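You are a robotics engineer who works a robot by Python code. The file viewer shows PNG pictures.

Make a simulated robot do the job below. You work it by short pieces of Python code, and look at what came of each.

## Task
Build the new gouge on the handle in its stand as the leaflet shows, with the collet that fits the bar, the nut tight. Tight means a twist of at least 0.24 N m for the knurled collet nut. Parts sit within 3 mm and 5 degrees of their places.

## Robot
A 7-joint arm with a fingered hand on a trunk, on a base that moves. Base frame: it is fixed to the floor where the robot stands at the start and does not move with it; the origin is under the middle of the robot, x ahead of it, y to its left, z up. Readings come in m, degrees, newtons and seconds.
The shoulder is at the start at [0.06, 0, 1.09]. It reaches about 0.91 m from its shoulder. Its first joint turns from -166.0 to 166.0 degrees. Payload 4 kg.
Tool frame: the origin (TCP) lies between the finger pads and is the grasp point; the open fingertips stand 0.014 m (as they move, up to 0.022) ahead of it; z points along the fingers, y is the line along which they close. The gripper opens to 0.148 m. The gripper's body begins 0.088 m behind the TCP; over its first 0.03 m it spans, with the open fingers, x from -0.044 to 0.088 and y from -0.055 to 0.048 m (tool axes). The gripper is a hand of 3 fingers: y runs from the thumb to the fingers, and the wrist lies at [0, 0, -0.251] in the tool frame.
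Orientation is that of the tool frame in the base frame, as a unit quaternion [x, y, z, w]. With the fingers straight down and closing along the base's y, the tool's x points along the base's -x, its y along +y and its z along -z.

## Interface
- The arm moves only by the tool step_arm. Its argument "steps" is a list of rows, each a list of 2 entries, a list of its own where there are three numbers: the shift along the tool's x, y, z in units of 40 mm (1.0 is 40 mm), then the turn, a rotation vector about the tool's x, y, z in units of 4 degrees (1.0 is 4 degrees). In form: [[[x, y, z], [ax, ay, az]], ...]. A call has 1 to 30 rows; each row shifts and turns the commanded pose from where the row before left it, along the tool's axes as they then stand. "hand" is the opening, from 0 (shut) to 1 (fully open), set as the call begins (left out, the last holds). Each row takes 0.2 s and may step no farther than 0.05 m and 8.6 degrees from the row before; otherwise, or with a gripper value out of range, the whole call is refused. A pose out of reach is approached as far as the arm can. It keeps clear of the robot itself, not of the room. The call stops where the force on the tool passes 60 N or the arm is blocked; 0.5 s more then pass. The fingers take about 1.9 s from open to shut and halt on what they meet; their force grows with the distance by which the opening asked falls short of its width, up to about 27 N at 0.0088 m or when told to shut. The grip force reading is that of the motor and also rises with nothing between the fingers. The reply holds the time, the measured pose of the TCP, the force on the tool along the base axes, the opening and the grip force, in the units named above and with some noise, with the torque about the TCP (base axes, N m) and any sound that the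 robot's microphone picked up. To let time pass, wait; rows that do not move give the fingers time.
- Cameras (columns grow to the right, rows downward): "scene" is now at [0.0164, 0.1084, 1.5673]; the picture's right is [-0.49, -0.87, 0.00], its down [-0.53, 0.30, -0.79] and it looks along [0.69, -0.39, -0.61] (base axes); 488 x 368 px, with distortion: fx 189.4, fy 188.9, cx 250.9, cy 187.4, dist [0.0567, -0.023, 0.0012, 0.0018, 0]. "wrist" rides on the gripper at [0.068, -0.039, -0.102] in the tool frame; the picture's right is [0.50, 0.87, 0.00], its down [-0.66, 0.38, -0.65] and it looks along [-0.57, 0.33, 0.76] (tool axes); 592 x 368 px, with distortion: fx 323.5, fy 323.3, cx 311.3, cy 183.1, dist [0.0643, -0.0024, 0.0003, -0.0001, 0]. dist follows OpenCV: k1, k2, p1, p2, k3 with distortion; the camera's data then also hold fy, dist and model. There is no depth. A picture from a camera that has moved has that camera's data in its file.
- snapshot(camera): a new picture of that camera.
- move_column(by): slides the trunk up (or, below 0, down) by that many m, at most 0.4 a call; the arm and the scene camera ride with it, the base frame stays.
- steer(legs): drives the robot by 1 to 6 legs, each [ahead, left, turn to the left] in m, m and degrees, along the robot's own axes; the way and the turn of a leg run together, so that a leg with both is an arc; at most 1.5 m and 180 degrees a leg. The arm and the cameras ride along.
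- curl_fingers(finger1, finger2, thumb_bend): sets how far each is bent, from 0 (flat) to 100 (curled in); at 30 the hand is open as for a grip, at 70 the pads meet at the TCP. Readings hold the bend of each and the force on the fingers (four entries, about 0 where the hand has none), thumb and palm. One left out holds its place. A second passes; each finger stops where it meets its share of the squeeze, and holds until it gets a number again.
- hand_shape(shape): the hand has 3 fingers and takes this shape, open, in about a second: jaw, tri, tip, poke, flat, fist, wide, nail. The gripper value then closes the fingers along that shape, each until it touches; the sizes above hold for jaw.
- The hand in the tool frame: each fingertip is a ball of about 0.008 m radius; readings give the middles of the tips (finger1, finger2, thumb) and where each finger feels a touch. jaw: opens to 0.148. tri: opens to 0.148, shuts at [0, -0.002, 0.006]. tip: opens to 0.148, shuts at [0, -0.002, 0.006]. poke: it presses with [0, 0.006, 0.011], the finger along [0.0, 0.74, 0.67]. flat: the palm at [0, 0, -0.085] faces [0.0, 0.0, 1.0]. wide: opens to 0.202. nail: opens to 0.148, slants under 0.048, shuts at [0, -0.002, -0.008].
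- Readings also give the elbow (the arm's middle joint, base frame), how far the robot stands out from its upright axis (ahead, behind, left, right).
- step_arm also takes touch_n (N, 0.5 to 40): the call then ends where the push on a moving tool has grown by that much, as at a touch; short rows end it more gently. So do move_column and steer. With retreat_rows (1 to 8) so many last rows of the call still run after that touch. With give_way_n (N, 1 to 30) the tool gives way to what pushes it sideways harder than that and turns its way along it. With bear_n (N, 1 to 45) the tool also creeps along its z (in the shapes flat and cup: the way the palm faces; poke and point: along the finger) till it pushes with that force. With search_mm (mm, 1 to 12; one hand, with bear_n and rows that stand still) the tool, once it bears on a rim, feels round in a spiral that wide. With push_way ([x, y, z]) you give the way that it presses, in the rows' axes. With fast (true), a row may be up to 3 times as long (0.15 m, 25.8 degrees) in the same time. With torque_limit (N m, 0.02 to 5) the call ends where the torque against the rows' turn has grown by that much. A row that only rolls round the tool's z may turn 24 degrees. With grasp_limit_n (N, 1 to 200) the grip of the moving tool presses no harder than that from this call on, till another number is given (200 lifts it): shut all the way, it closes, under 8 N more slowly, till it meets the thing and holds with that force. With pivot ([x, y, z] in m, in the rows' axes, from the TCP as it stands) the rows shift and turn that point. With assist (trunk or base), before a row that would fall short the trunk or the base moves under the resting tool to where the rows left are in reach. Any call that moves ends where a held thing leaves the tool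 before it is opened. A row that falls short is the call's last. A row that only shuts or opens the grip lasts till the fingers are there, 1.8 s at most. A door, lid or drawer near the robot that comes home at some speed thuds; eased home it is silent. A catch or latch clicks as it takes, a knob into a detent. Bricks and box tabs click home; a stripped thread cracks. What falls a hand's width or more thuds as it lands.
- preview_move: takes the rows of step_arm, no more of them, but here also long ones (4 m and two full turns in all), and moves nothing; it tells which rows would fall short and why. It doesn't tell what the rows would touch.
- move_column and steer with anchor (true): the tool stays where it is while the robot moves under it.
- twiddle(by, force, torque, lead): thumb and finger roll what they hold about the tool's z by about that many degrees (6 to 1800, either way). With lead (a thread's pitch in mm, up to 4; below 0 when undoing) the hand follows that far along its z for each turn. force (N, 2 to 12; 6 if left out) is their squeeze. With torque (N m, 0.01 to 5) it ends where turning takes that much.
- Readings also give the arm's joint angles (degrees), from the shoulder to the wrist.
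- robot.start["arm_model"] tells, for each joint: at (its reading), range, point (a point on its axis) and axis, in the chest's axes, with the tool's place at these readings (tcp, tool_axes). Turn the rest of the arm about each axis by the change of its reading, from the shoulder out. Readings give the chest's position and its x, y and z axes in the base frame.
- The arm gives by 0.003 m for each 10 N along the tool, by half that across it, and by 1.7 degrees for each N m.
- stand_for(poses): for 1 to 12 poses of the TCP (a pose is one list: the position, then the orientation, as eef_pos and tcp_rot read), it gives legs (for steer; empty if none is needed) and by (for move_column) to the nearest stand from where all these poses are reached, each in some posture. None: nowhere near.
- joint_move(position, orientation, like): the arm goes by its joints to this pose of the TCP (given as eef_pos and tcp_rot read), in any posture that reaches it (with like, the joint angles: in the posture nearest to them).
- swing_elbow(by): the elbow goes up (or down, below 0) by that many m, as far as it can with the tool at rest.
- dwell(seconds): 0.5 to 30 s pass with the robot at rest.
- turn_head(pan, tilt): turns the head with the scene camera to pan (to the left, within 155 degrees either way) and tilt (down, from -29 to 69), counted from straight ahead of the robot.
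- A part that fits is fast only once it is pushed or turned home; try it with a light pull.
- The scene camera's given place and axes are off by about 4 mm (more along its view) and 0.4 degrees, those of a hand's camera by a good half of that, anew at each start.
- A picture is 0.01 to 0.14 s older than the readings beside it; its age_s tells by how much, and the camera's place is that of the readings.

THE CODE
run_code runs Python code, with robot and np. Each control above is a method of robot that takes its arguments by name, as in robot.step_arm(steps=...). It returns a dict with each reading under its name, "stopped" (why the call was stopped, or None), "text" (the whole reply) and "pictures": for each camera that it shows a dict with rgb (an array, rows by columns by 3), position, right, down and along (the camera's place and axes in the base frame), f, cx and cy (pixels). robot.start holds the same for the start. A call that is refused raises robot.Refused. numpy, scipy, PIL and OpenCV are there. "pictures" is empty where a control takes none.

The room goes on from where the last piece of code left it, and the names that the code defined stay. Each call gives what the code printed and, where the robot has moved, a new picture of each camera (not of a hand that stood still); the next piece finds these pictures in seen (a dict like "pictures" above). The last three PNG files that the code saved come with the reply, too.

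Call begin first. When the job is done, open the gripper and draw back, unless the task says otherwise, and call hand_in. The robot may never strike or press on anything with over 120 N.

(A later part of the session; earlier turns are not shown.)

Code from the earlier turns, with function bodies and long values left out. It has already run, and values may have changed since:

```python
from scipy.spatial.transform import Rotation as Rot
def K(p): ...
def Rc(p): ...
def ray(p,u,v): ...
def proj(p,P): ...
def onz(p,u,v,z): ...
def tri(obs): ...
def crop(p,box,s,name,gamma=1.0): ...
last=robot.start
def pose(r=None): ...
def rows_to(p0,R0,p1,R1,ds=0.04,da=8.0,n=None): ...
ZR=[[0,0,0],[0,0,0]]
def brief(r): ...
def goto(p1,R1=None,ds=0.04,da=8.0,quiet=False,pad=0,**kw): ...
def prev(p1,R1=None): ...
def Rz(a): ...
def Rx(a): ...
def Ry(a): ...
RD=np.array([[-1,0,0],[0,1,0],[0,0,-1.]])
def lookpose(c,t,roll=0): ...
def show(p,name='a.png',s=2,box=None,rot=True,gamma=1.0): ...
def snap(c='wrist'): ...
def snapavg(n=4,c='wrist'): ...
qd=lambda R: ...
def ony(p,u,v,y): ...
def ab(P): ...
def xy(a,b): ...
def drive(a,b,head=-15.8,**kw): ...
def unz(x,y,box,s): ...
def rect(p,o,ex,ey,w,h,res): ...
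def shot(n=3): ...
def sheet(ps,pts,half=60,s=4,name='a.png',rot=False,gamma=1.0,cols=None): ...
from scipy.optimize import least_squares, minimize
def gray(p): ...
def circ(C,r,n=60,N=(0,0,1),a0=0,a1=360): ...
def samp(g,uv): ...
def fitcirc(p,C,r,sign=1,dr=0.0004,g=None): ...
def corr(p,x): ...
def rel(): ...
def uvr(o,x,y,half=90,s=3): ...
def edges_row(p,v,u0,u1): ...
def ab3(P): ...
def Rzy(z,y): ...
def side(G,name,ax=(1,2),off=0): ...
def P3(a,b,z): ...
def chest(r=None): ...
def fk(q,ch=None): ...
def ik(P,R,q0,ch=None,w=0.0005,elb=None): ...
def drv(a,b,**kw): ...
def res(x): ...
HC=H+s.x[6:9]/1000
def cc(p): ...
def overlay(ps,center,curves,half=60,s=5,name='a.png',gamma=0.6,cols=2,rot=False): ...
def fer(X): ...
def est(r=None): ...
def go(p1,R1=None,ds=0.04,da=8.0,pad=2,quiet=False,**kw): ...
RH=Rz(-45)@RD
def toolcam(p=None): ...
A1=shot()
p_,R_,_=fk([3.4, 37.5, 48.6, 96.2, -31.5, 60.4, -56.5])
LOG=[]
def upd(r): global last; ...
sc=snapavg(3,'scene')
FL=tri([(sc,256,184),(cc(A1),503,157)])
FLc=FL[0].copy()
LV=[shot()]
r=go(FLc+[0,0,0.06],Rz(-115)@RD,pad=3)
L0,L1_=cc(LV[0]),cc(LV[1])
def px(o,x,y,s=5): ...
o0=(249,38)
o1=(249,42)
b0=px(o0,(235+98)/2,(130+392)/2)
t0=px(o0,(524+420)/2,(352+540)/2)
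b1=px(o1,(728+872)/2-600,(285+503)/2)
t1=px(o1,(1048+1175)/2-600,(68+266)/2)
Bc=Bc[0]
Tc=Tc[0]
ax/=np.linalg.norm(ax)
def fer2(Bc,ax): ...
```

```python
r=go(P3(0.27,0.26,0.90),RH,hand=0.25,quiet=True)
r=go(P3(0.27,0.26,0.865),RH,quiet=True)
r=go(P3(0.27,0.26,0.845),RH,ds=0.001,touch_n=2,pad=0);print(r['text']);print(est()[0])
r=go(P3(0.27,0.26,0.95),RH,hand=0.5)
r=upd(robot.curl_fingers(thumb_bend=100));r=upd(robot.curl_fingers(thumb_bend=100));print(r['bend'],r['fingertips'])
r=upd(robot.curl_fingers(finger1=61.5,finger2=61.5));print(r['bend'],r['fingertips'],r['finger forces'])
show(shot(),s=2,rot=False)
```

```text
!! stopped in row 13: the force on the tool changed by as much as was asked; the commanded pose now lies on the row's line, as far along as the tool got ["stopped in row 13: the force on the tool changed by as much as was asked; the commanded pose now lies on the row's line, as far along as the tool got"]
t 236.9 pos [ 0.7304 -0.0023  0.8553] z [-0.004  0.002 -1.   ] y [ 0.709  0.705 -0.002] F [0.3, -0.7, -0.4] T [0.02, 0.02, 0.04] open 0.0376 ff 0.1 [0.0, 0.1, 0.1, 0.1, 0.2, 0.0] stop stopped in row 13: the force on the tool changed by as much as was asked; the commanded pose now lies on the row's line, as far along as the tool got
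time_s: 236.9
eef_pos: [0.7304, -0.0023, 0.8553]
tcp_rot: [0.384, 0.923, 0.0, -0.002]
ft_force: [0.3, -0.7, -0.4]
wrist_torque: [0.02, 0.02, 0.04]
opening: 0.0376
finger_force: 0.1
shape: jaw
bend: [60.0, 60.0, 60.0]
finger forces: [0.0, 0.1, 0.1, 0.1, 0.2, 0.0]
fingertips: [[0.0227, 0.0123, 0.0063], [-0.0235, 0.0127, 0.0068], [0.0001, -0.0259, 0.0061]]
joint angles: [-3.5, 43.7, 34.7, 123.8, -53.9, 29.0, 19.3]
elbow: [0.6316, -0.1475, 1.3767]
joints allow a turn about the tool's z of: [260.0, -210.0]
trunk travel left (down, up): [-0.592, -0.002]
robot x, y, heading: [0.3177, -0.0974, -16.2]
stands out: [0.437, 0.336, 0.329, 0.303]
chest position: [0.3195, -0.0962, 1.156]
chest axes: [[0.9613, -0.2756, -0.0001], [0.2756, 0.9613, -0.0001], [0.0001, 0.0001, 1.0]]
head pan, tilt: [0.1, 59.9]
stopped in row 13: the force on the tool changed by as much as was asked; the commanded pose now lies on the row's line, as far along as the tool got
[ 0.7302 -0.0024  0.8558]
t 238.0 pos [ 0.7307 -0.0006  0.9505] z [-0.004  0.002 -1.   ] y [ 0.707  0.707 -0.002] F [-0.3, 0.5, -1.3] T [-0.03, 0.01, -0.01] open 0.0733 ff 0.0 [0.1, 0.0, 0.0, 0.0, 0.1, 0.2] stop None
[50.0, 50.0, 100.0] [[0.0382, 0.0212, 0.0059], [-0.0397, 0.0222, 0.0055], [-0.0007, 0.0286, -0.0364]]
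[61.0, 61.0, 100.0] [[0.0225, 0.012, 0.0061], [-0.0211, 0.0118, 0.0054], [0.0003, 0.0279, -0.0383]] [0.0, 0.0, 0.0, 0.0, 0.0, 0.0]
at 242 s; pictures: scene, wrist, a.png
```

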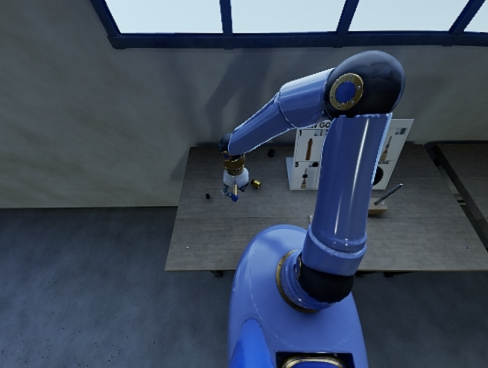

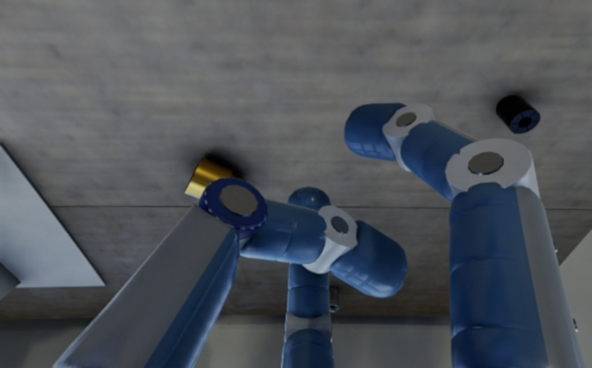

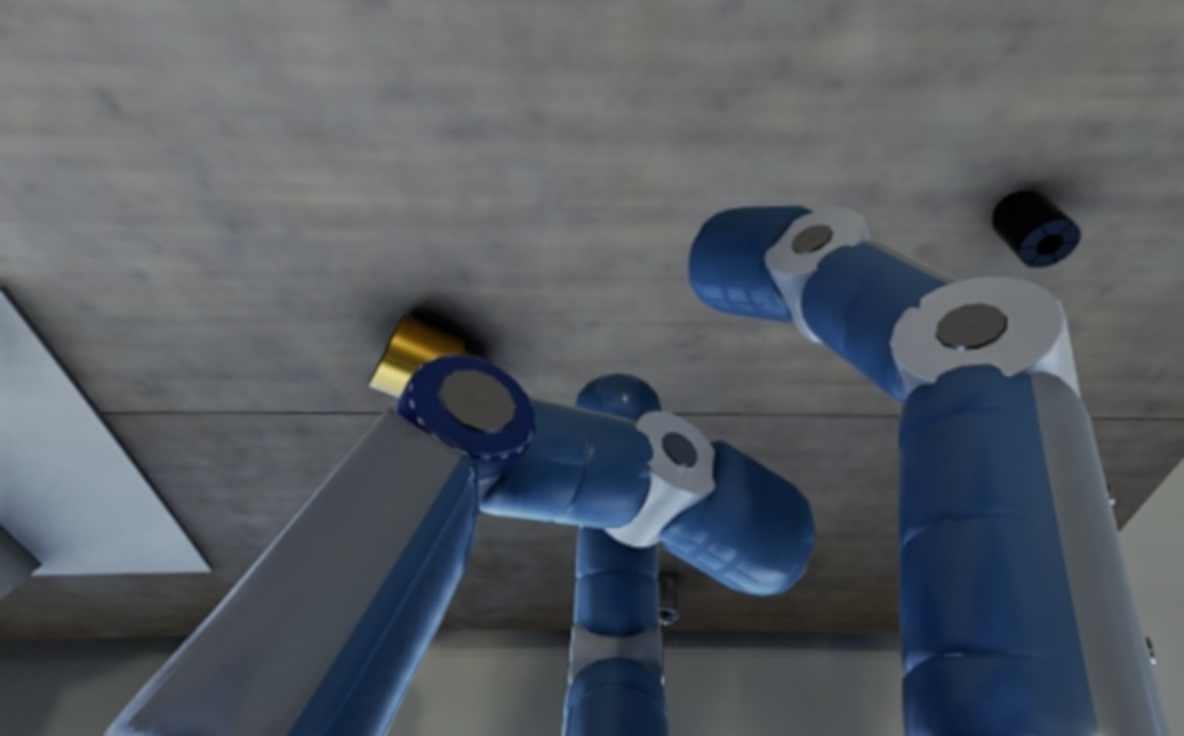

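```python
ZT=0.841
def rows_piv(p0,R0,c1,R1,loc,ds=0.03,da=6.0,n=None):
    loc=np.array(loc,float);c0=p0+R0@loc;rv=Rot.from_matrix(R0.T@R1).as_rotvec()
    n=n or max(1,int(np.ceil(max(np.linalg.norm(c1-c0)/ds,np.degrees(np.linalg.norm(rv))/da))))
    rows=[];pp,RR=p0,R0;poses=[]
    for i in range(1,n+1):
        R=R0@Rot.from_rotvec(rv*i/n).as_matrix();p=c0+(c1-c0)*i/n-R@loc
        rows.append([list(map(float,RR.T@(p-pp)/0.04)),list(map(float,np.degrees(rv/n)/4))]);pp,RR=p,R;poses.append((p,R))
    return rows,poses
def gop(c1,R1,loc,ds=0.03,da=6.0,pad=2,quiet=False,**kw):
    p0,R0=est();R1=R0 if R1 is None else R1
    rows,_=rows_piv(p0,R0,np.array(c1,float),R1,loc,ds,da);rows+=[ZR]*pad
    while rows:
        r=upd(robot.step_arm(steps=rows[:30],**kw)); rows=rows[30:]
        if r['stopped']: break
    if not quiet: brief(r)
    return r
def simpath(ways,loc,q=None,start=None,every=3,ch=None):
    q=np.array(last['joint angles']) if q is None else q;p,R=start or pose()
    for c1,R1 in ways:
        _,ps=rows_piv(p,R,np.array(c1,float),R1,loc);mx=0
        for i,(p,R) in enumerate(ps):
            q2,e=ik(p,R,q,ch,w=0.003);mx=max(mx,np.abs(q2-q).max());q=q2
            if e>0.05: print('  short',i,round(e,2))
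        pts=fk(q,ch)[2];print(q.round(0),'maxstep',round(mx,1),'elbow',ab3(pts[3]).round(2),'wrist',ab3(pts[5]).round(2))
    return q
def Rlean(head,tilt):
    # hand leans toward heading 'head'; tilt>0: finger gap (+y) underneath, tilt<0: thumb underneath (hand leans the other way)
    u=np.array([np.cos(np.radians(head)),np.sin(np.radians(head)),0]);t=np.radians(tilt);Z=np.array([0,0,1.])
    return Rzy(-np.sin(t)*u-np.cos(t)*Z,np.cos(t)*u-np.sin(t)*Z)
LOCF=np.array([0,0.0125,0.006])
PC=Bc+ax*0.016;PC[2]=ZT+0.015
ways=[(PC+[0,0,0.07],Rlean(40.7,0)),(PC+[0,0,0.05],Rlean(40.7,47)),(PC,Rlean(40.7,47)),(PC+[0,0,0.02],Rlean(40.7,47)),(P3(0.34,0.25,PC[2]+0.02),Rlean(70,47)),(P3(0.34,0.25,PC[2]+0.02),Rlean(70,-43))]
simpath(ways,LOCF)
```

```text
[ 19.  38.  45. 117. -40.  42.  -6.] maxstep 2.5 elbow [0.18 0.51 1.41] wrist [0.35 0.35 1.18]
[-12.  65.  31.  74. -41.  98.  -5.] maxstep 7.5 elbow [0.27 0.38 1.27] wrist [0.46 0.19 1.09]
[-13.  71.  29.  71. -42.  95.  -4.] maxstep 3.1 elbow [0.28 0.37 1.24] wrist [0.46 0.19 1.04]
[-13.  68.  30.  72. -42.  96.  -4.] maxstep 2.5 elbow [0.27 0.38 1.25] wrist [0.46 0.19 1.06]
[-26.  67.  33.  77. -53.  94. -11.] maxstep 2.8 elbow [0.24 0.31 1.26] wrist [0.35 0.07 1.06]
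[ 46.  74.  61. 123. -59.  17. -41.] maxstep 6.6 elbow [0.21 0.68 1.23] wrist [0.33 0.43 1.06]
at 242 s; pictures: none, as the robot has not moved
```

```python
up=np.array([0,0,1.])
ways=[(PC+up*0.07,Rlean(40.7,0)),(PC+up*0.05,Rlean(40.7,47)),(PC,Rlean(40.7,47)),(PC+up*0.02,Rlean(40.7,47)),(PC+up*0.02,Rlean(40.7,0)),(PC+up*0.02,Rlean(-110,0)),(PC+up*0.02,Rlean(-110,-43))]
simpath(ways,LOCF)
r=upd(robot.curl_fingers(finger1=53,finger2=53));print(r['fingertips'])
r=gop(PC+up*0.08,Rlean(40.7,0),LOCF,quiet=True)
r=gop(PC+up*0.04,Rlean(40.7,47),LOCF,pad=3);print(r['joint angles'],r['bend'])
p=shot();overlay([cc(p)],PC,fer2(Bc,ax),half=110,s=4)
```

```text
[ 19.  38.  45. 117. -40.  42.  -6.] maxstep 2.5 elbow [0.18 0.51 1.41] wrist [0.35 0.35 1.18]
[-12.  65.  31.  74. -41.  98.  -5.] maxstep 7.5 elbow [0.27 0.38 1.27] wrist [0.46 0.19 1.09]
[-13.  71.  29.  71. -42.  95.  -4.] maxstep 3.1 elbow [0.28 0.37 1.24] wrist [0.46 0.19 1.04]
[-13.  68.  30.  72. -42.  96.  -4.] maxstep 2.5 elbow [0.27 0.38 1.25] wrist [0.46 0.19 1.06]
[ 15.  44.  40. 117. -48.  37.   1.] maxstep 8.0 elbow [0.21 0.51 1.38] wrist [0.35 0.35 1.13]
[-16.  38.   5. 114.  -6.  29. 119.] maxstep 5.0 elbow [0.19 0.4  1.4 ] wrist [0.36 0.32 1.13]
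[-47.  59. -14.  88. -22.  65. 145.] maxstep 6.6 elbow [0.18 0.25 1.3 ] wrist [0.37 0.15 1.06]
[[0.034, 0.0194, 0.0054], [-0.0332, 0.0183, 0.0058], [0.0003, 0.0279, -0.0383]]
t 246.4 pos [ 0.7901 -0.1006  0.9093] z [-0.555 -0.481 -0.679] y [ 0.515  0.442 -0.734] F [-0.1, 0.3, -0.6] T [-0.02, 0.0, 0.02] open 0.0413 ff 0.0 [0.1, 0.0, 0.1, 0.0, 0.1, 0.0] stop None
[-12.5, 66.0, 29.5, 73.0, -40.8, 97.2, -4.9] [53.0, 53.0, 100.0]
at 246 s; pictures: scene, wrist, a.png
```

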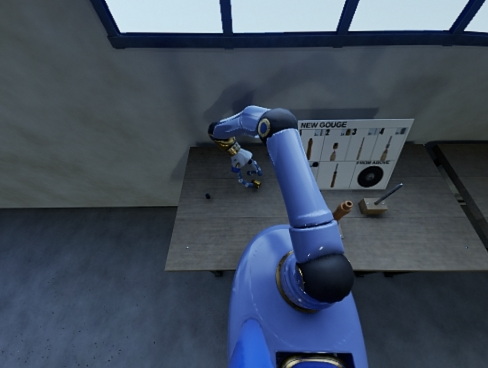

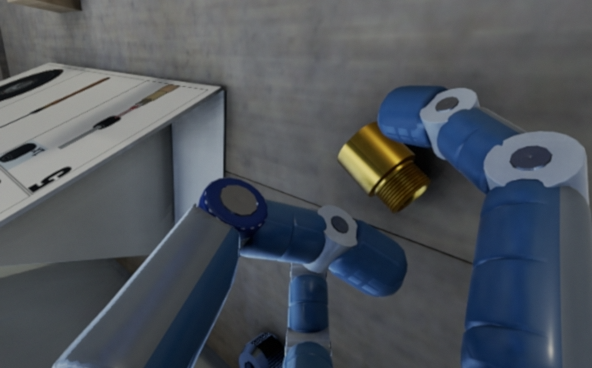

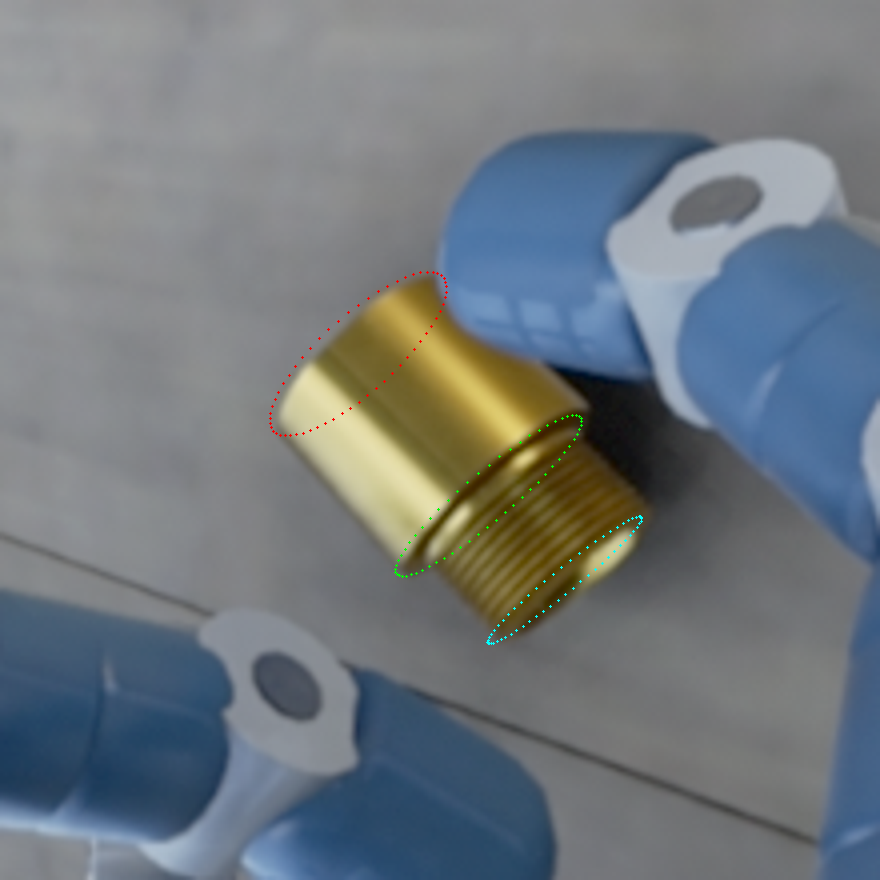

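```python
def fing(r=None):
    r=r or last; print('bend',r['bend'],'f',[r['finger forces'][i] for i in(0,1,4,5)],'ff',r['finger_force'],'tips',r['fingertips'],'touch',r.get('touch'),'F',r['ft_force'])
r=upd(robot.curl_fingers(finger1=56,finger2=56));fing()
PC=PC+ax*0.0005
r=gop(PC+up*0.012,Rlean(40.7,47),LOCF,ds=0.01,quiet=True)
r=gop(PC+up*0.0003,Rlean(40.7,47),LOCF,ds=0.003,touch_n=3)
tp,tR=est();print(tp+tR@LOCF-PC)
for b in(59,60.5,61.5,62.3):
    r=upd(robot.curl_fingers(finger1=b,finger2=b));fing()
p=shot();overlay([cc(p)],PC,fer2(Bc,ax),half=110,s=4)
```

```text
bend [56.0, 56.0, 100.0] f [0.0, 0.1, 0.0, 0.0] ff 0.0 tips [[0.0289, 0.0172, 0.0063], [-0.0288, 0.0165, 0.0059], [0.0003, 0.0279, -0.0383]] touch None F [-0.8, 0.6, -0.6]
t 249.9 pos [ 0.7911 -0.1011  0.8704] z [-0.554 -0.477 -0.682] y [ 0.514  0.448 -0.732] F [-0.5, 0.2, -0.1] T [0.01, 0.01, 0.02] open 0.0393 ff 0.2 [0.0, 0.0, 0.1, 0.0, 0.0, 0.0] stop None
[-0.0007  0.0004  0.0009]
bend [59.0, 59.0, 100.0] f [0.0, 0.0, 0.1, 0.0] ff 0.1 tips [[0.024, 0.0139, 0.0056], [-0.0245, 0.0143, 0.0072], [0.0003, 0.0279, -0.0383]] touch None F [0.3, 0.2, 0.6]
bend [60.0, 60.0, 99.0] f [0.1, 0.0, 0.1, 0.0] ff 0.0 tips [[0.0236, 0.0131, 0.0061], [-0.0233, 0.0128, 0.0054], [0.0003, 0.0279, -0.0383]] touch None F [0.7, 0.2, 0.0]
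bend [61.0, 61.0, 100.0] f [2.1, 2.3, 0.1, 0.1] ff 2.0 tips [[0.0212, 0.0117, 0.0069], [-0.022, 0.0114, 0.0068], [0.0003, 0.0279, -0.0383]] touch [[0.0144, 0.0116, 0.006], [-0.0157, 0.0121, 0.008], None] F [1.0, 0.5, 1.2]
bend [62.0, 61.0, 100.0] f [5.2, 5.2, 0.0, 0.0] ff 5.2 tips [[0.02, 0.0113, 0.0064], [-0.0213, 0.0105, 0.0053], [0.0003, 0.0279, -0.0383]] touch [[0.0145, 0.0108, 0.0052], [-0.0161, 0.011, 0.0067], None] F [0.4, 0.6, 0.4]
at 254 s; pictures: scene, wrist, a.png
```

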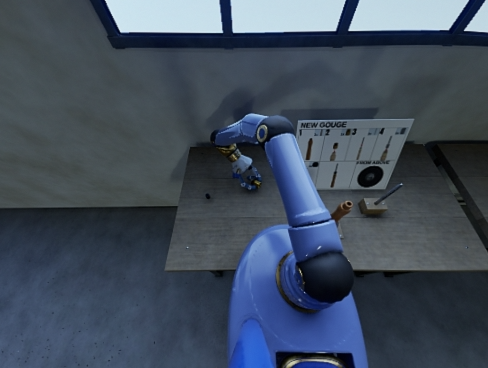

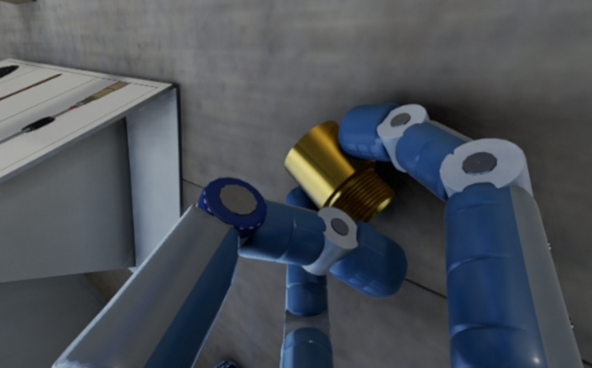

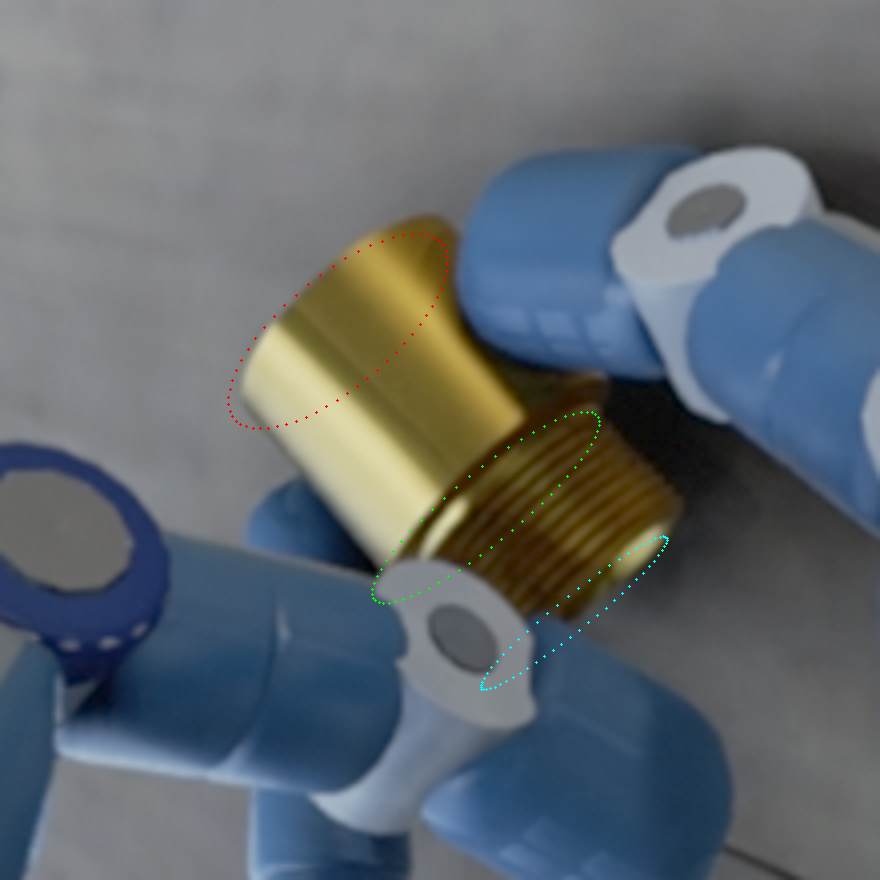

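```python
r=upd(robot.curl_fingers(finger1=63,finger2=63));fing()
LOCF=np.array([0,0.011,0.006])
tp,tR=est();PCn=tp+tR@LOCF
ims=[shot(2)]
r=gop(PCn+up*0.008,None,LOCF,ds=0.003);fing();ims.append(shot(2))
for i in range(2):
    r=upd(robot.dwell(seconds=5));fing();print(r.get('mean force'));ims.append(shot(2))
sheet(ims,[(340,170)]*4,half=70,s=3,gamma=0.6)
```

```text
bend [60.0, 62.0, 100.0] f [7.7, 7.8, 0.0, 0.0] ff 8.0 tips [[0.0224, 0.0107, 0.0076], [-0.019, 0.0102, 0.0069], [0.0003, 0.0279, -0.0383]] touch [[0.0157, 0.012, 0.0087], [-0.0147, 0.011, 0.0072], None] F [-0.5, -0.2, 0.3]
t 256.1 pos [ 0.7888 -0.1025  0.8776] z [-0.554 -0.477 -0.682] y [ 0.514  0.448 -0.732] F [0.6, 0.1, -0.7] T [0.0, 0.0, 0.01] open 0.0389 ff 7.4 [7.4, 7.6, 0.0, 0.0, 0.1, 0.0] stop None
bend [60.0, 62.0, 99.0] f [7.4, 7.6, 0.1, 0.0] ff 7.4 tips [[0.0211, 0.0111, 0.0085], [-0.0194, 0.0113, 0.0072], [0.0003, 0.0279, -0.0383]] touch [[0.016, 0.0134, 0.0087], [-0.0142, 0.0116, 0.0078], None] F [0.6, 0.1, -0.7]
bend [60.0, 62.0, 100.0] f [7.5, 7.5, 0.0, 0.0] ff 7.7 tips [[0.0211, 0.0111, 0.0085], [-0.0194, 0.0113, 0.0072], [0.0003, 0.0279, -0.0383]] touch [[0.0157, 0.013, 0.0092], [-0.0147, 0.0111, 0.0071], None] F [-0.6, -0.6, -0.7]
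[0.02, -0.03, -1.04]
bend [60.0, 62.0, 100.0] f [7.6, 7.6, 0.0, 0.0] ff 7.0 tips [[0.0211, 0.0111, 0.0085], [-0.0194, 0.0113, 0.0072], [0.0003, 0.0279, -0.0383]] touch [[0.0156, 0.0127, 0.0085], [-0.0136, 0.0112, 0.007], None] F [-0.2, -0.5, -1.9]
[-0.04, 0.01, -0.91]
origin 270 100
origin 270 100
origin 270 100
origin 270 100
at 266 s; pictures: scene, wrist, a.png
```

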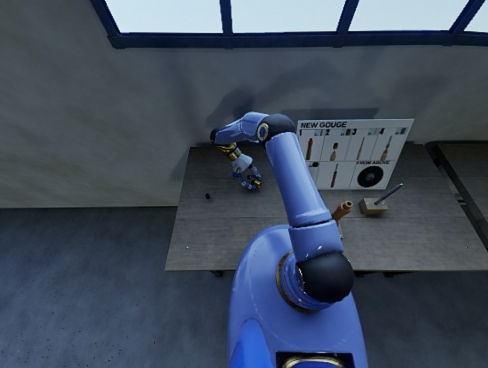

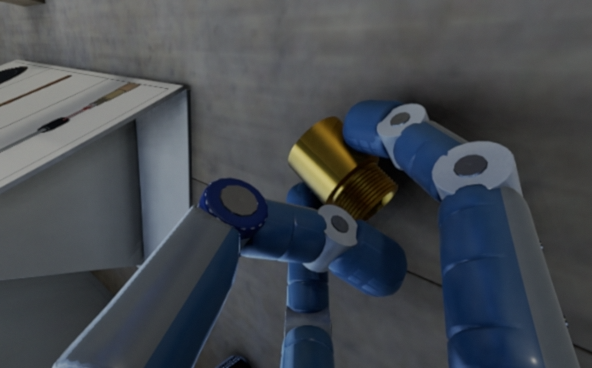

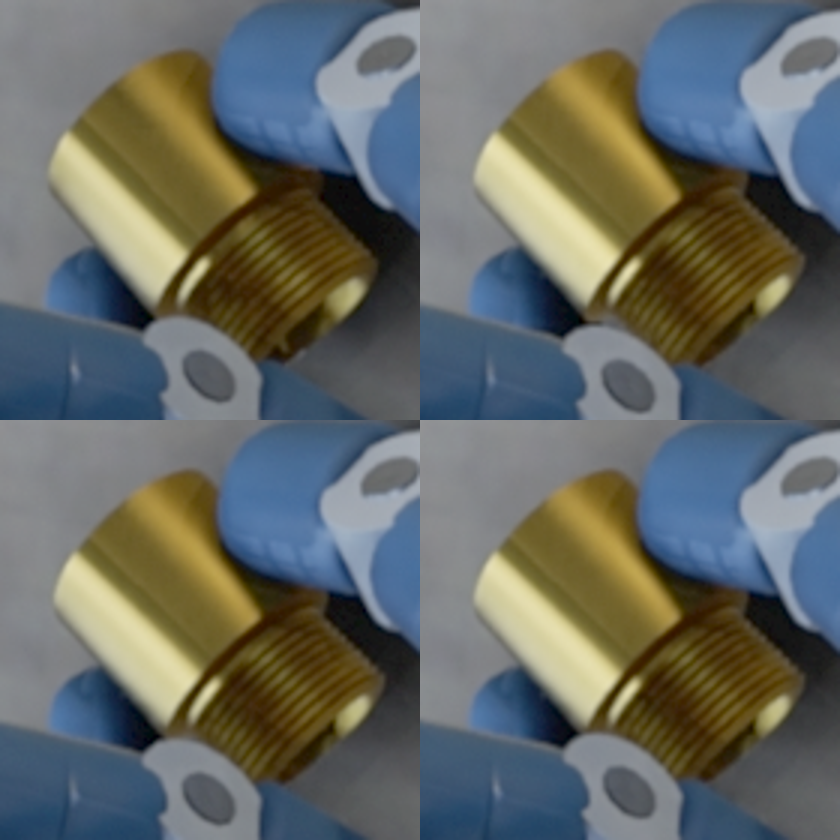

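```python
LOCF=np.array([0.001,0.011,0.0075])
Pm=np.array([PC[0],PC[1],ZT+0.036])
ims=[]
for Rr in(Rlean(40.7,47),Rlean(40.7,0),Rlean(-35,0),Rlean(-110,0),Rlean(-110,-43)):
    r=gop(Pm,Rr,LOCF,ds=0.005,da=3,quiet=True);fing();ims.append(shot(2))
    if r['stopped'] or r['finger_force']<3: break
print(r['joint angles'])
sheet(ims,[(340,170)]*6,half=70,s=3,gamma=0.6)
```

```text
bend [60.0, 62.0, 99.0] f [7.5, 7.5, 0.1, 0.0] ff 7.8 tips [[0.0211, 0.0111, 0.0085], [-0.0194, 0.0113, 0.0072], [0.0003, 0.0279, -0.0383]] touch [[0.016, 0.0129, 0.0092], [-0.0135, 0.0111, 0.0068], None] F [-0.5, -0.1, -0.7]
bend [60.0, 62.0, 100.0] f [7.2, 7.5, 0.1, 0.1] ff 7.2 tips [[0.0211, 0.0111, 0.0085], [-0.019, 0.0112, 0.0062], [0.0003, 0.0279, -0.0383]] touch [[0.0162, 0.013, 0.0093], [-0.0148, 0.0115, 0.0069], None] F [0.6, 0.3, -0.4]
bend [60.0, 62.0, 100.0] f [6.6, 7.4, 0.0, 0.0] ff 6.6 tips [[0.0211, 0.0111, 0.0085], [-0.019, 0.0112, 0.0062], [0.0003, 0.0279, -0.0383]] touch [[0.0162, 0.014, 0.0102], [-0.0129, 0.0111, 0.007], None] F [-0.1, -0.2, -0.8]
bend [60.0, 63.0, 100.0] f [6.6, 7.1, 0.1, 0.0] ff 6.9 tips [[0.0211, 0.0111, 0.0085], [-0.019, 0.0112, 0.0062], [0.0003, 0.0279, -0.0383]] touch [[0.015, 0.0131, 0.0099], [-0.0129, 0.0122, 0.0065], None] F [0.1, -0.7, -0.8]
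bend [60.0, 63.0, 100.0] f [6.9, 7.4, 0.1, 0.1] ff 7.0 tips [[0.0211, 0.0111, 0.0085], [-0.0186, 0.01, 0.0058], [0.0003, 0.0279, -0.0383]] touch [[0.0156, 0.0128, 0.0096], [-0.0135, 0.0115, 0.0064], None] F [0.1, 0.4, -0.5]
[-47.4, 58.5, -14.3, 88.9, -21.3, 64.9, 145.4]
origin 270 100
origin 270 100
origin 270 100
origin 270 100
origin 270 100
at 287 s; pictures: scene, wrist, a.png
```

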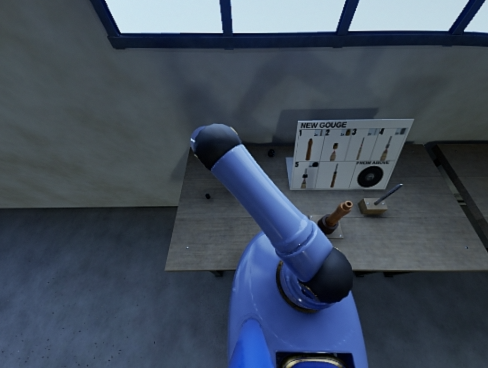

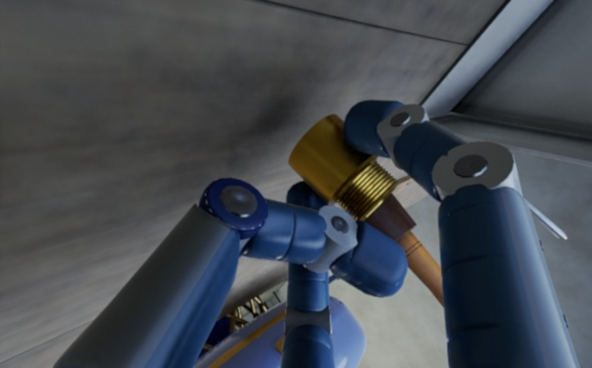

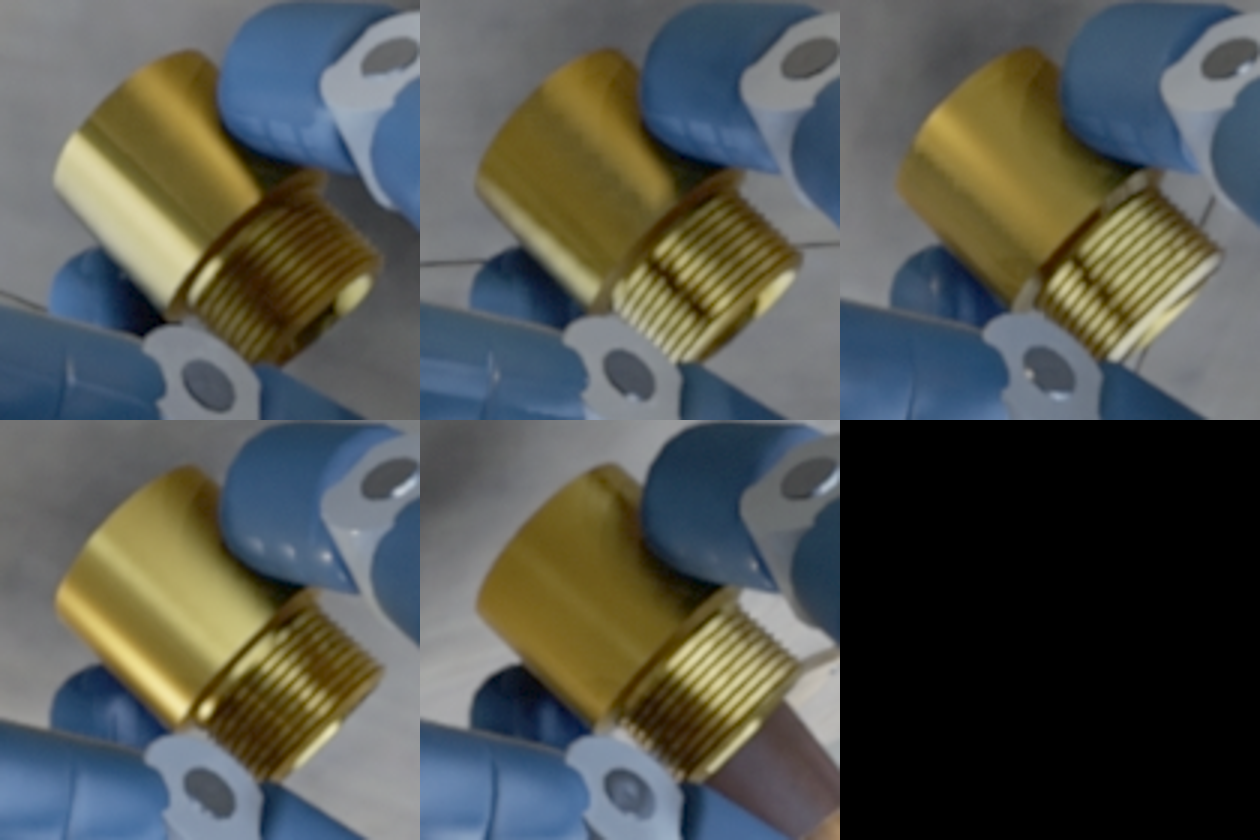

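```python
from scipy.spatial import ConvexHull
def hull_sd(pts2,q):
    h=ConvexHull(pts2);return (q@h.equations[:,:2].T+h.equations[:,2]).max(1)
def yellow(p):
    a=p['rgb'].astype(float);return (a[...,0]+a[...,1])/2-a[...,2]
def axis2(a0,x,y):
    a0=np.array(a0,float);e1=np.cross(a0,[1,0,0.] if abs(a0[0])<0.9 else [0,1.,0]);e1/=np.linalg.norm(e1);e2=np.cross(a0,e1);a=a0+np.radians(x)*e1+np.radians(y)*e2;return a/np.linalg.norm(a)
p=shot(4);pc=cc(p)
crop(p,(275,100,415,240),7,'a.png',0.6)
tp,tR=est();B0=tp+tR@LOCF-up*0.0165
overlay([pc],(345,170),fer2(B0,up),half=70,s=7,name='b.png')
```

```text
at 287 s; pictures: a.png, b.png
```

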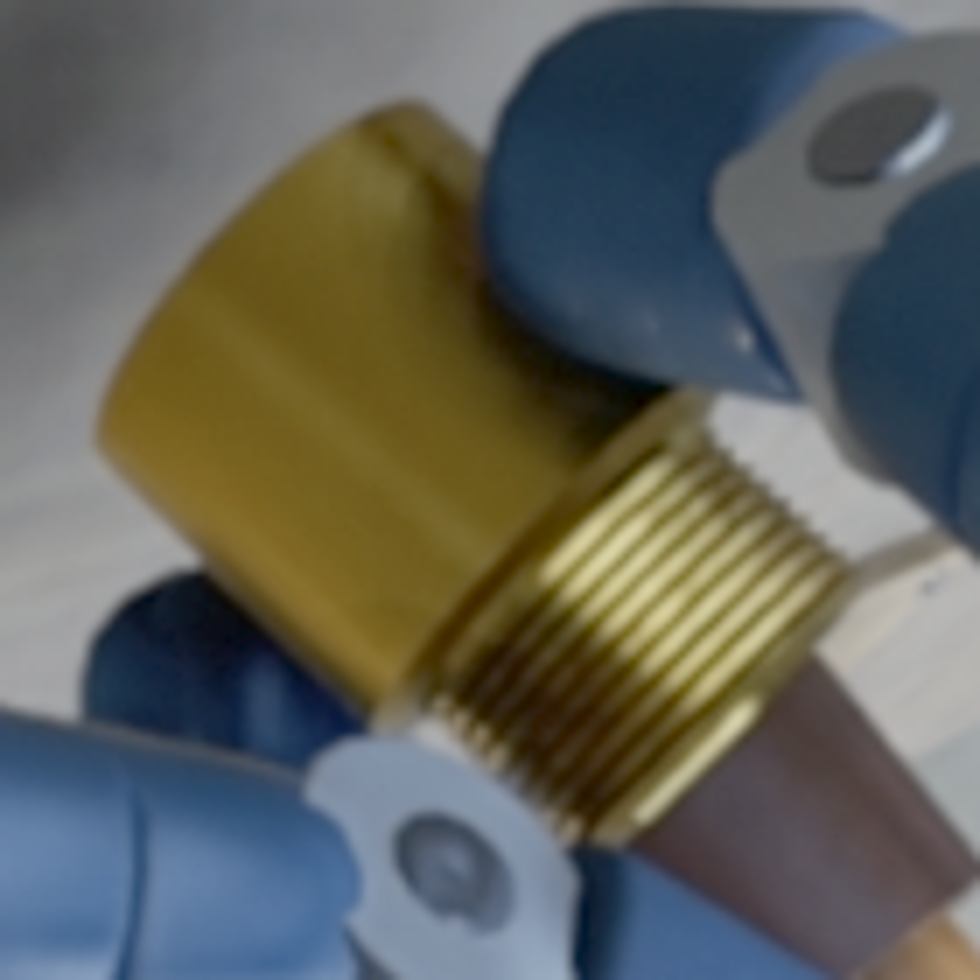

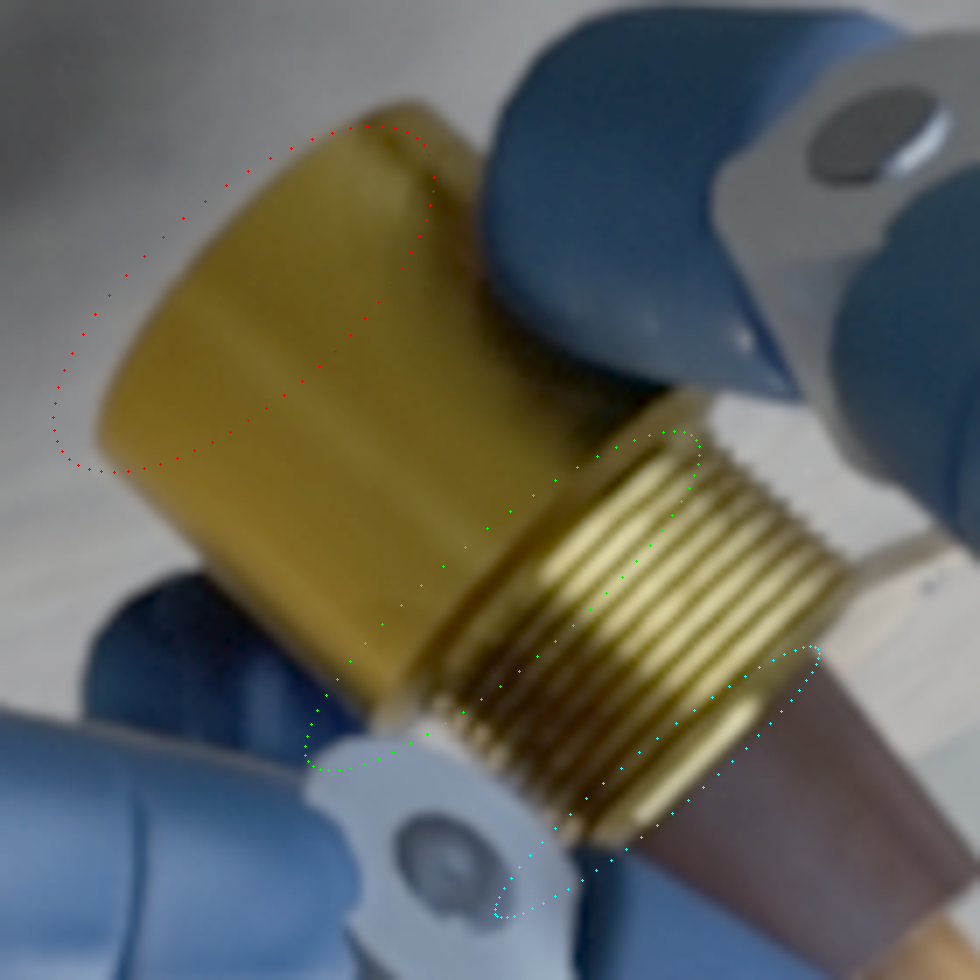

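```python
def pts(o,l,s): return np.array([px(o,x,y,s) for x,y in l])
body=pts((275,100),[(100,450),(96,425),(120,360),(170,285),(240,205),(320,140),(400,100),(430,110),(480,160),(140,495),(200,560),(365,722),(715,403)],7)
thr=pts((275,100),[(740,465),(800,525),(848,572),(842,610),(790,685),(720,765),(630,843),(590,848),(550,818),(490,760)],7)
def rf(x):
    a=axis2(up,x[3],x[4]);Bq=B0+x[:3]/1000
    h1=proj(pc,np.vstack([circ(Bq,0.01525,N=a),circ(Bq+a*0.0255,0.01525,N=a)]))
    h2=proj(pc,np.vstack([circ(Bq+a*0.026,0.0123,N=a),circ(Bq+a*0.039,0.0123,N=a),circ(Bq+a*0.0405,0.011,N=a)]))
    return np.r_[hull_sd(h1,body),hull_sd(h2,thr),x[:3]*0.05]
s=least_squares(rf,np.zeros(5),diff_step=None,x_scale=1);print(s.x,s.fun.round(1));a_=axis2(up,*s.x[3:]);print(a_,tR.T@a_,tR.T@(B0+s.x[:3]/1000+a_*0.0165-tp))
overlay([pc],(345,170),fer2(B0+s.x[:3]/1000,a_),half=70,s=7,name='b.png')
```

```text
[-1.9801 -3.5973 -1.3179 -7.6973  0.3265] [ 0.1  0.3 -0.  -0.3 -0.2 -0.1  1.1  0.9  0.3  0.2  0.8  0.6 -0.4 -0.7
 -1.4 -1.1 -0.8  0.6  1.4  0.8 -0.7 -1.3 -1.3 -0.1 -0.2 -0.1]
[-0.0056 -0.1331  0.9911] [ 0.0454  0.7687 -0.638 ] [0.001  0.0145 0.0128]
at 287 s; pictures: b.png
```

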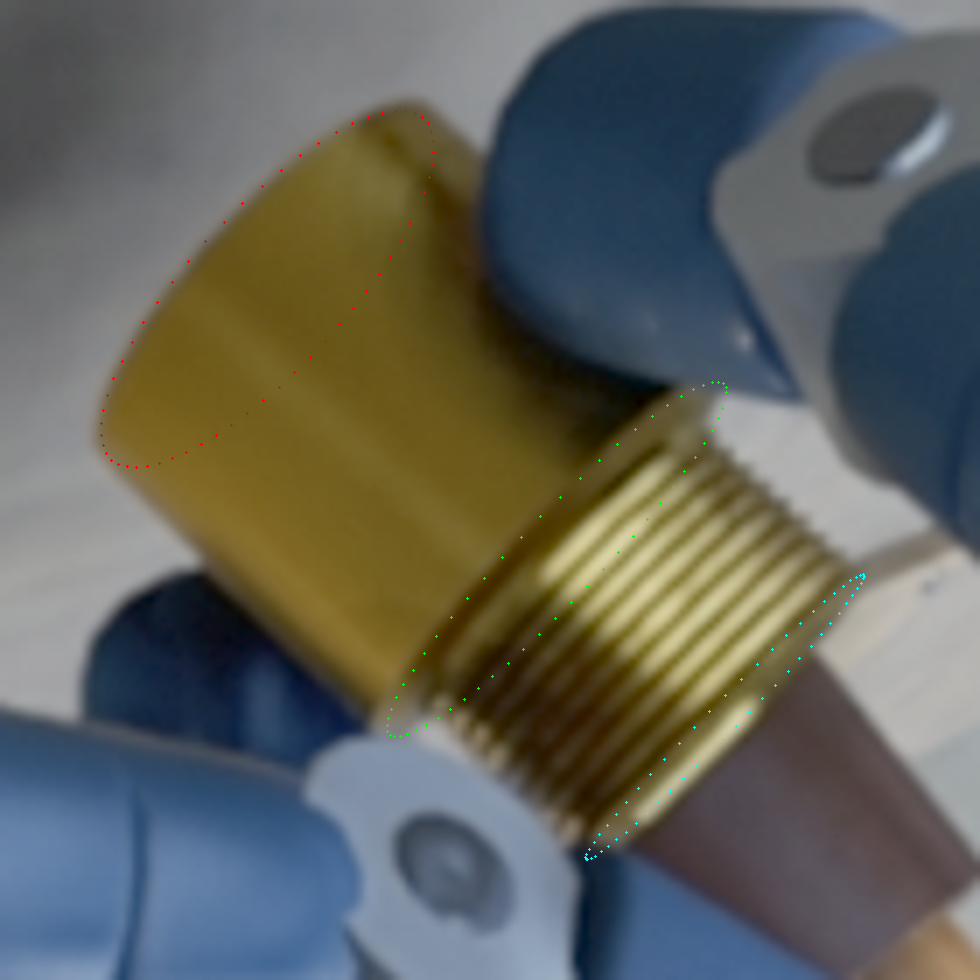

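```python
def rot_between(a,b):
    v=np.cross(a,b);return Rot.from_rotvec(v/np.linalg.norm(v)*np.arctan2(np.linalg.norm(v),a@b)).as_matrix()
locB=tR.T@(B0+s.x[:3]/1000-tp);Rn=rot_between(a_,up)@tR;Bw=tp+tR@locB;print(Bw)
r=gop([Bw[0],Bw[1],ZT+0.007],Rn,locB,ds=0.004,da=2,pad=0);fing()
r=gop([Bw[0],Bw[1],ZT-0.004],Rn,locB,ds=0.001,touch_n=2.5,pad=0);fing()
tp,tR=est();print(tp+tR@locB)
r=upd(robot.dwell(seconds=0.5));print(r['mean force'])
p=shot(2);overlay([cc(p)],(345,170),fer2(tp+tR@locB,up),half=90,s=5)
```

```text
[ 0.7905 -0.1017  0.8582]
t 287.8 pos [ 0.7969 -0.0847  0.862 ] z [-0.241 -0.73  -0.639] y [-0.247 -0.59   0.768] F [-0.3, 0.6, -2.1] T [0.01, 0.01, 0.01] open 0.0391 ff 7.3 [6.9, 7.4, 0.1, 0.1, 0.1, 0.0] stop None
bend [60.0, 63.0, 100.0] f [6.9, 7.4, 0.1, 0.0] ff 7.3 tips [[0.0211, 0.0111, 0.0085], [-0.0186, 0.01, 0.0058], [0.0003, 0.0279, -0.0383]] touch [[0.0166, 0.0131, 0.0094], [-0.0137, 0.0102, 0.0072], None] F [-0.3, 0.6, -2.1]
t 290.7 pos [ 0.7965 -0.0829  0.8509] z [-0.228 -0.735 -0.639] y [-0.25  -0.59   0.768] F [0.2, 0.0, 0.7] T [0.01, 0.01, 0.01] open 0.0393 ff 6.7 [7.0, 7.4, 0.0, 0.0, 0.0, 0.1] stop None
bend [60.0, 63.0, 100.0] f [7.0, 7.4, 0.0, 0.1] ff 6.7 tips [[0.0211, 0.0111, 0.0085], [-0.0186, 0.01, 0.0058], [0.0003, 0.0279, -0.0383]] touch [[0.0163, 0.0132, 0.01], [-0.013, 0.0111, 0.0067], None] F [0.2, 0.0, 0.7]
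[ 0.7899 -0.1018  0.8373]
[-0.44, -0.06, 0.35]
at 291 s; pictures: scene, wrist, a.png
```

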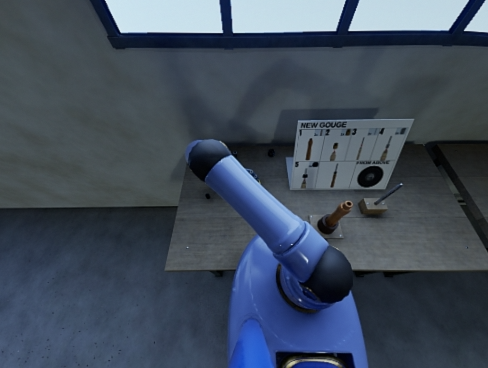

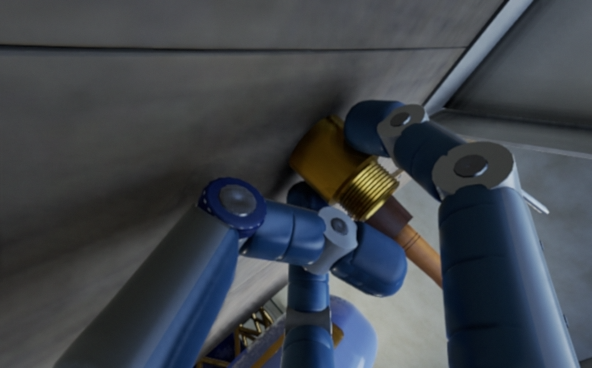

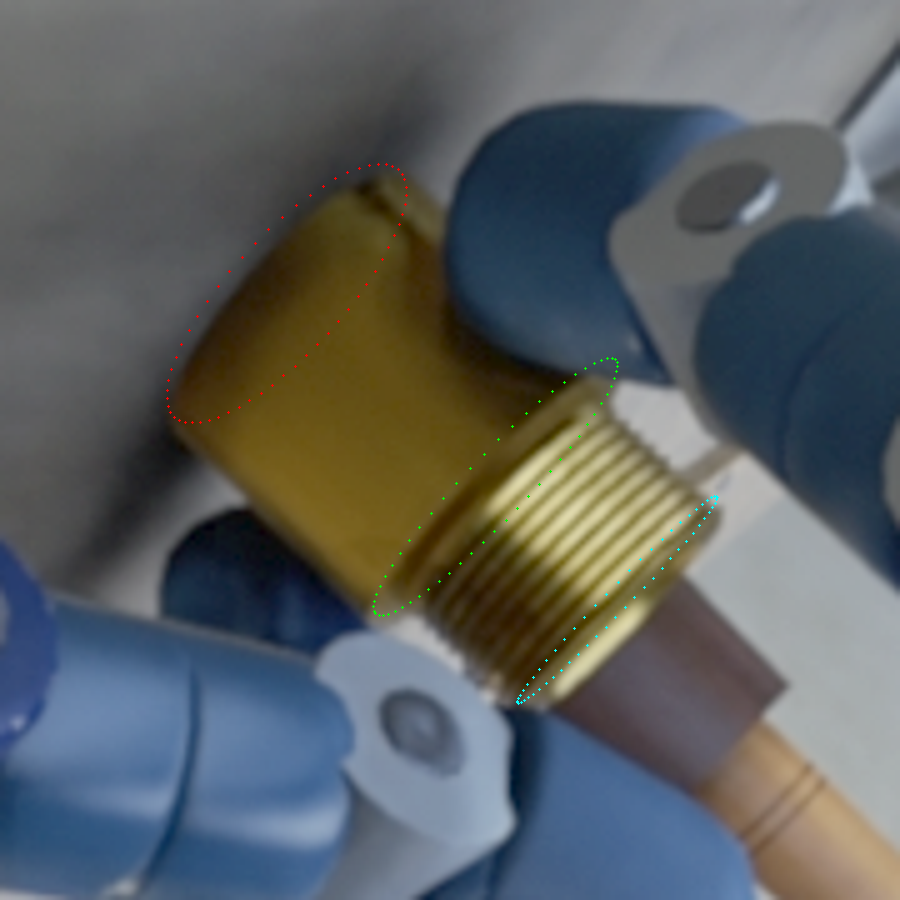

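```python
for b in(61.8,60.5,56):
    r=upd(robot.curl_fingers(finger1=b,finger2=b));fing()
tp,tR=est()
r=go(tp-tR[:,2]*0.05+up*0.005,None,ds=0.01)
r=go(tp-tR[:,2]*0.05+up*0.06,None)
FS=np.array([0.790,-0.102,ZT+0.040])
r=gop(FS+up*0.07,Rlean(-110,0),[0,0,0],quiet=True)
r=upd(robot.hand_shape(shape='jaw'))
r=go(FS+up*0.04,Rz(-165)@RD,hand=0.5,pad=3);U=[shot()]
r=go(FS+up*0.04,RH,pad=3);U.append(shot());print(r['joint angles'])
o2=[]
for p in U:
    c,r_,f=fitcirc(cc(p),FS,0.0100);print(c,r_,f);o2.append((cc(p),*proj(cc(p),c)))
X,e=tri(o2);print(X,e)
overlay([cc(p) for p in U],X-up*0.015,[circ(X,0.01)]+fer2(X-up*0.04,up))
```

```text
bend [61.0, 61.0, 100.0] f [1.0, 0.5, 0.1, 0.0] ff 0.5 tips [[0.0211, 0.0101, 0.0067], [-0.0222, 0.0116, 0.0055], [0.0003, 0.0279, -0.0383]] touch [[0.0158, 0.0128, 0.0074], [-0.0143, 0.0126, 0.0083], None] F [1.0, -0.6, 0.3]
bend [60.0, 60.0, 100.0] f [0.0, 0.0, 0.0, 0.0] ff 0.2 tips [[0.0225, 0.0124, 0.0062], [-0.0241, 0.0132, 0.006], [0.0003, 0.0279, -0.0383]] touch None F [-0.2, 1.6, -0.2]
bend [56.0, 56.0, 100.0] f [0.0, 0.0, 0.1, 0.0] ff 0.2 tips [[0.0297, 0.017, 0.0062], [-0.0286, 0.0173, 0.0061], [0.0003, 0.0279, -0.0383]] touch None F [-0.5, -0.9, 0.1]
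t 296.0 pos [ 0.8072 -0.0452  0.888 ] z [-0.228 -0.735 -0.639] y [-0.25  -0.59   0.768] F [-0.3, -0.5, -0.5] T [-0.01, -0.02, -0.01] open 0.0392 ff 0.1 [0.0, 0.1, 0.0, 0.0, 0.0, 0.1] stop None
t 296.8 pos [ 0.8083 -0.0463  0.942 ] z [-0.228 -0.735 -0.639] y [-0.25  -0.59   0.768] F [0.6, -0.4, 0.1] T [0.0, -0.01, -0.04] open 0.0391 ff 0.0 [0.0, 0.0, 0.0, 0.1, 0.0, 0.1] stop None
t 302.0 pos [ 0.7903 -0.1013  0.9201] z [-0.003  0.006 -1.   ] y [ 0.262 -0.965 -0.006] F [-0.3, -0.5, -1.0] T [0.01, -0.03, 0.0] open 0.0728 ff 0.1 [0.0, 0.0, 0.1, 0.1, 0.0, 0.0] stop None
t 305.7 pos [ 0.7908 -0.1021  0.9201] z [ 0.001 -0.003 -1.   ] y [ 0.703  0.711 -0.001] F [-0.2, 0.7, -0.2] T [0.01, 0.01, -0.03] open 0.073 ff 0.2 [0.0, 0.0, 0.1, 0.0, 0.0, 0.0] stop None
[12.4, 37.7, 36.9, 115.3, -36.3, 38.7, -13.1]
[ 0.789  -0.0983  0.881 ] 0.010083647640850957 -6.027234535300874
[ 0.7879 -0.0989  0.881 ] 0.009817651296600132 -9.752960686451294
[ 0.7885 -0.0989  0.8798] [0.0002 0.0002]
at 306 s; pictures: scene, wrist, a.png
```

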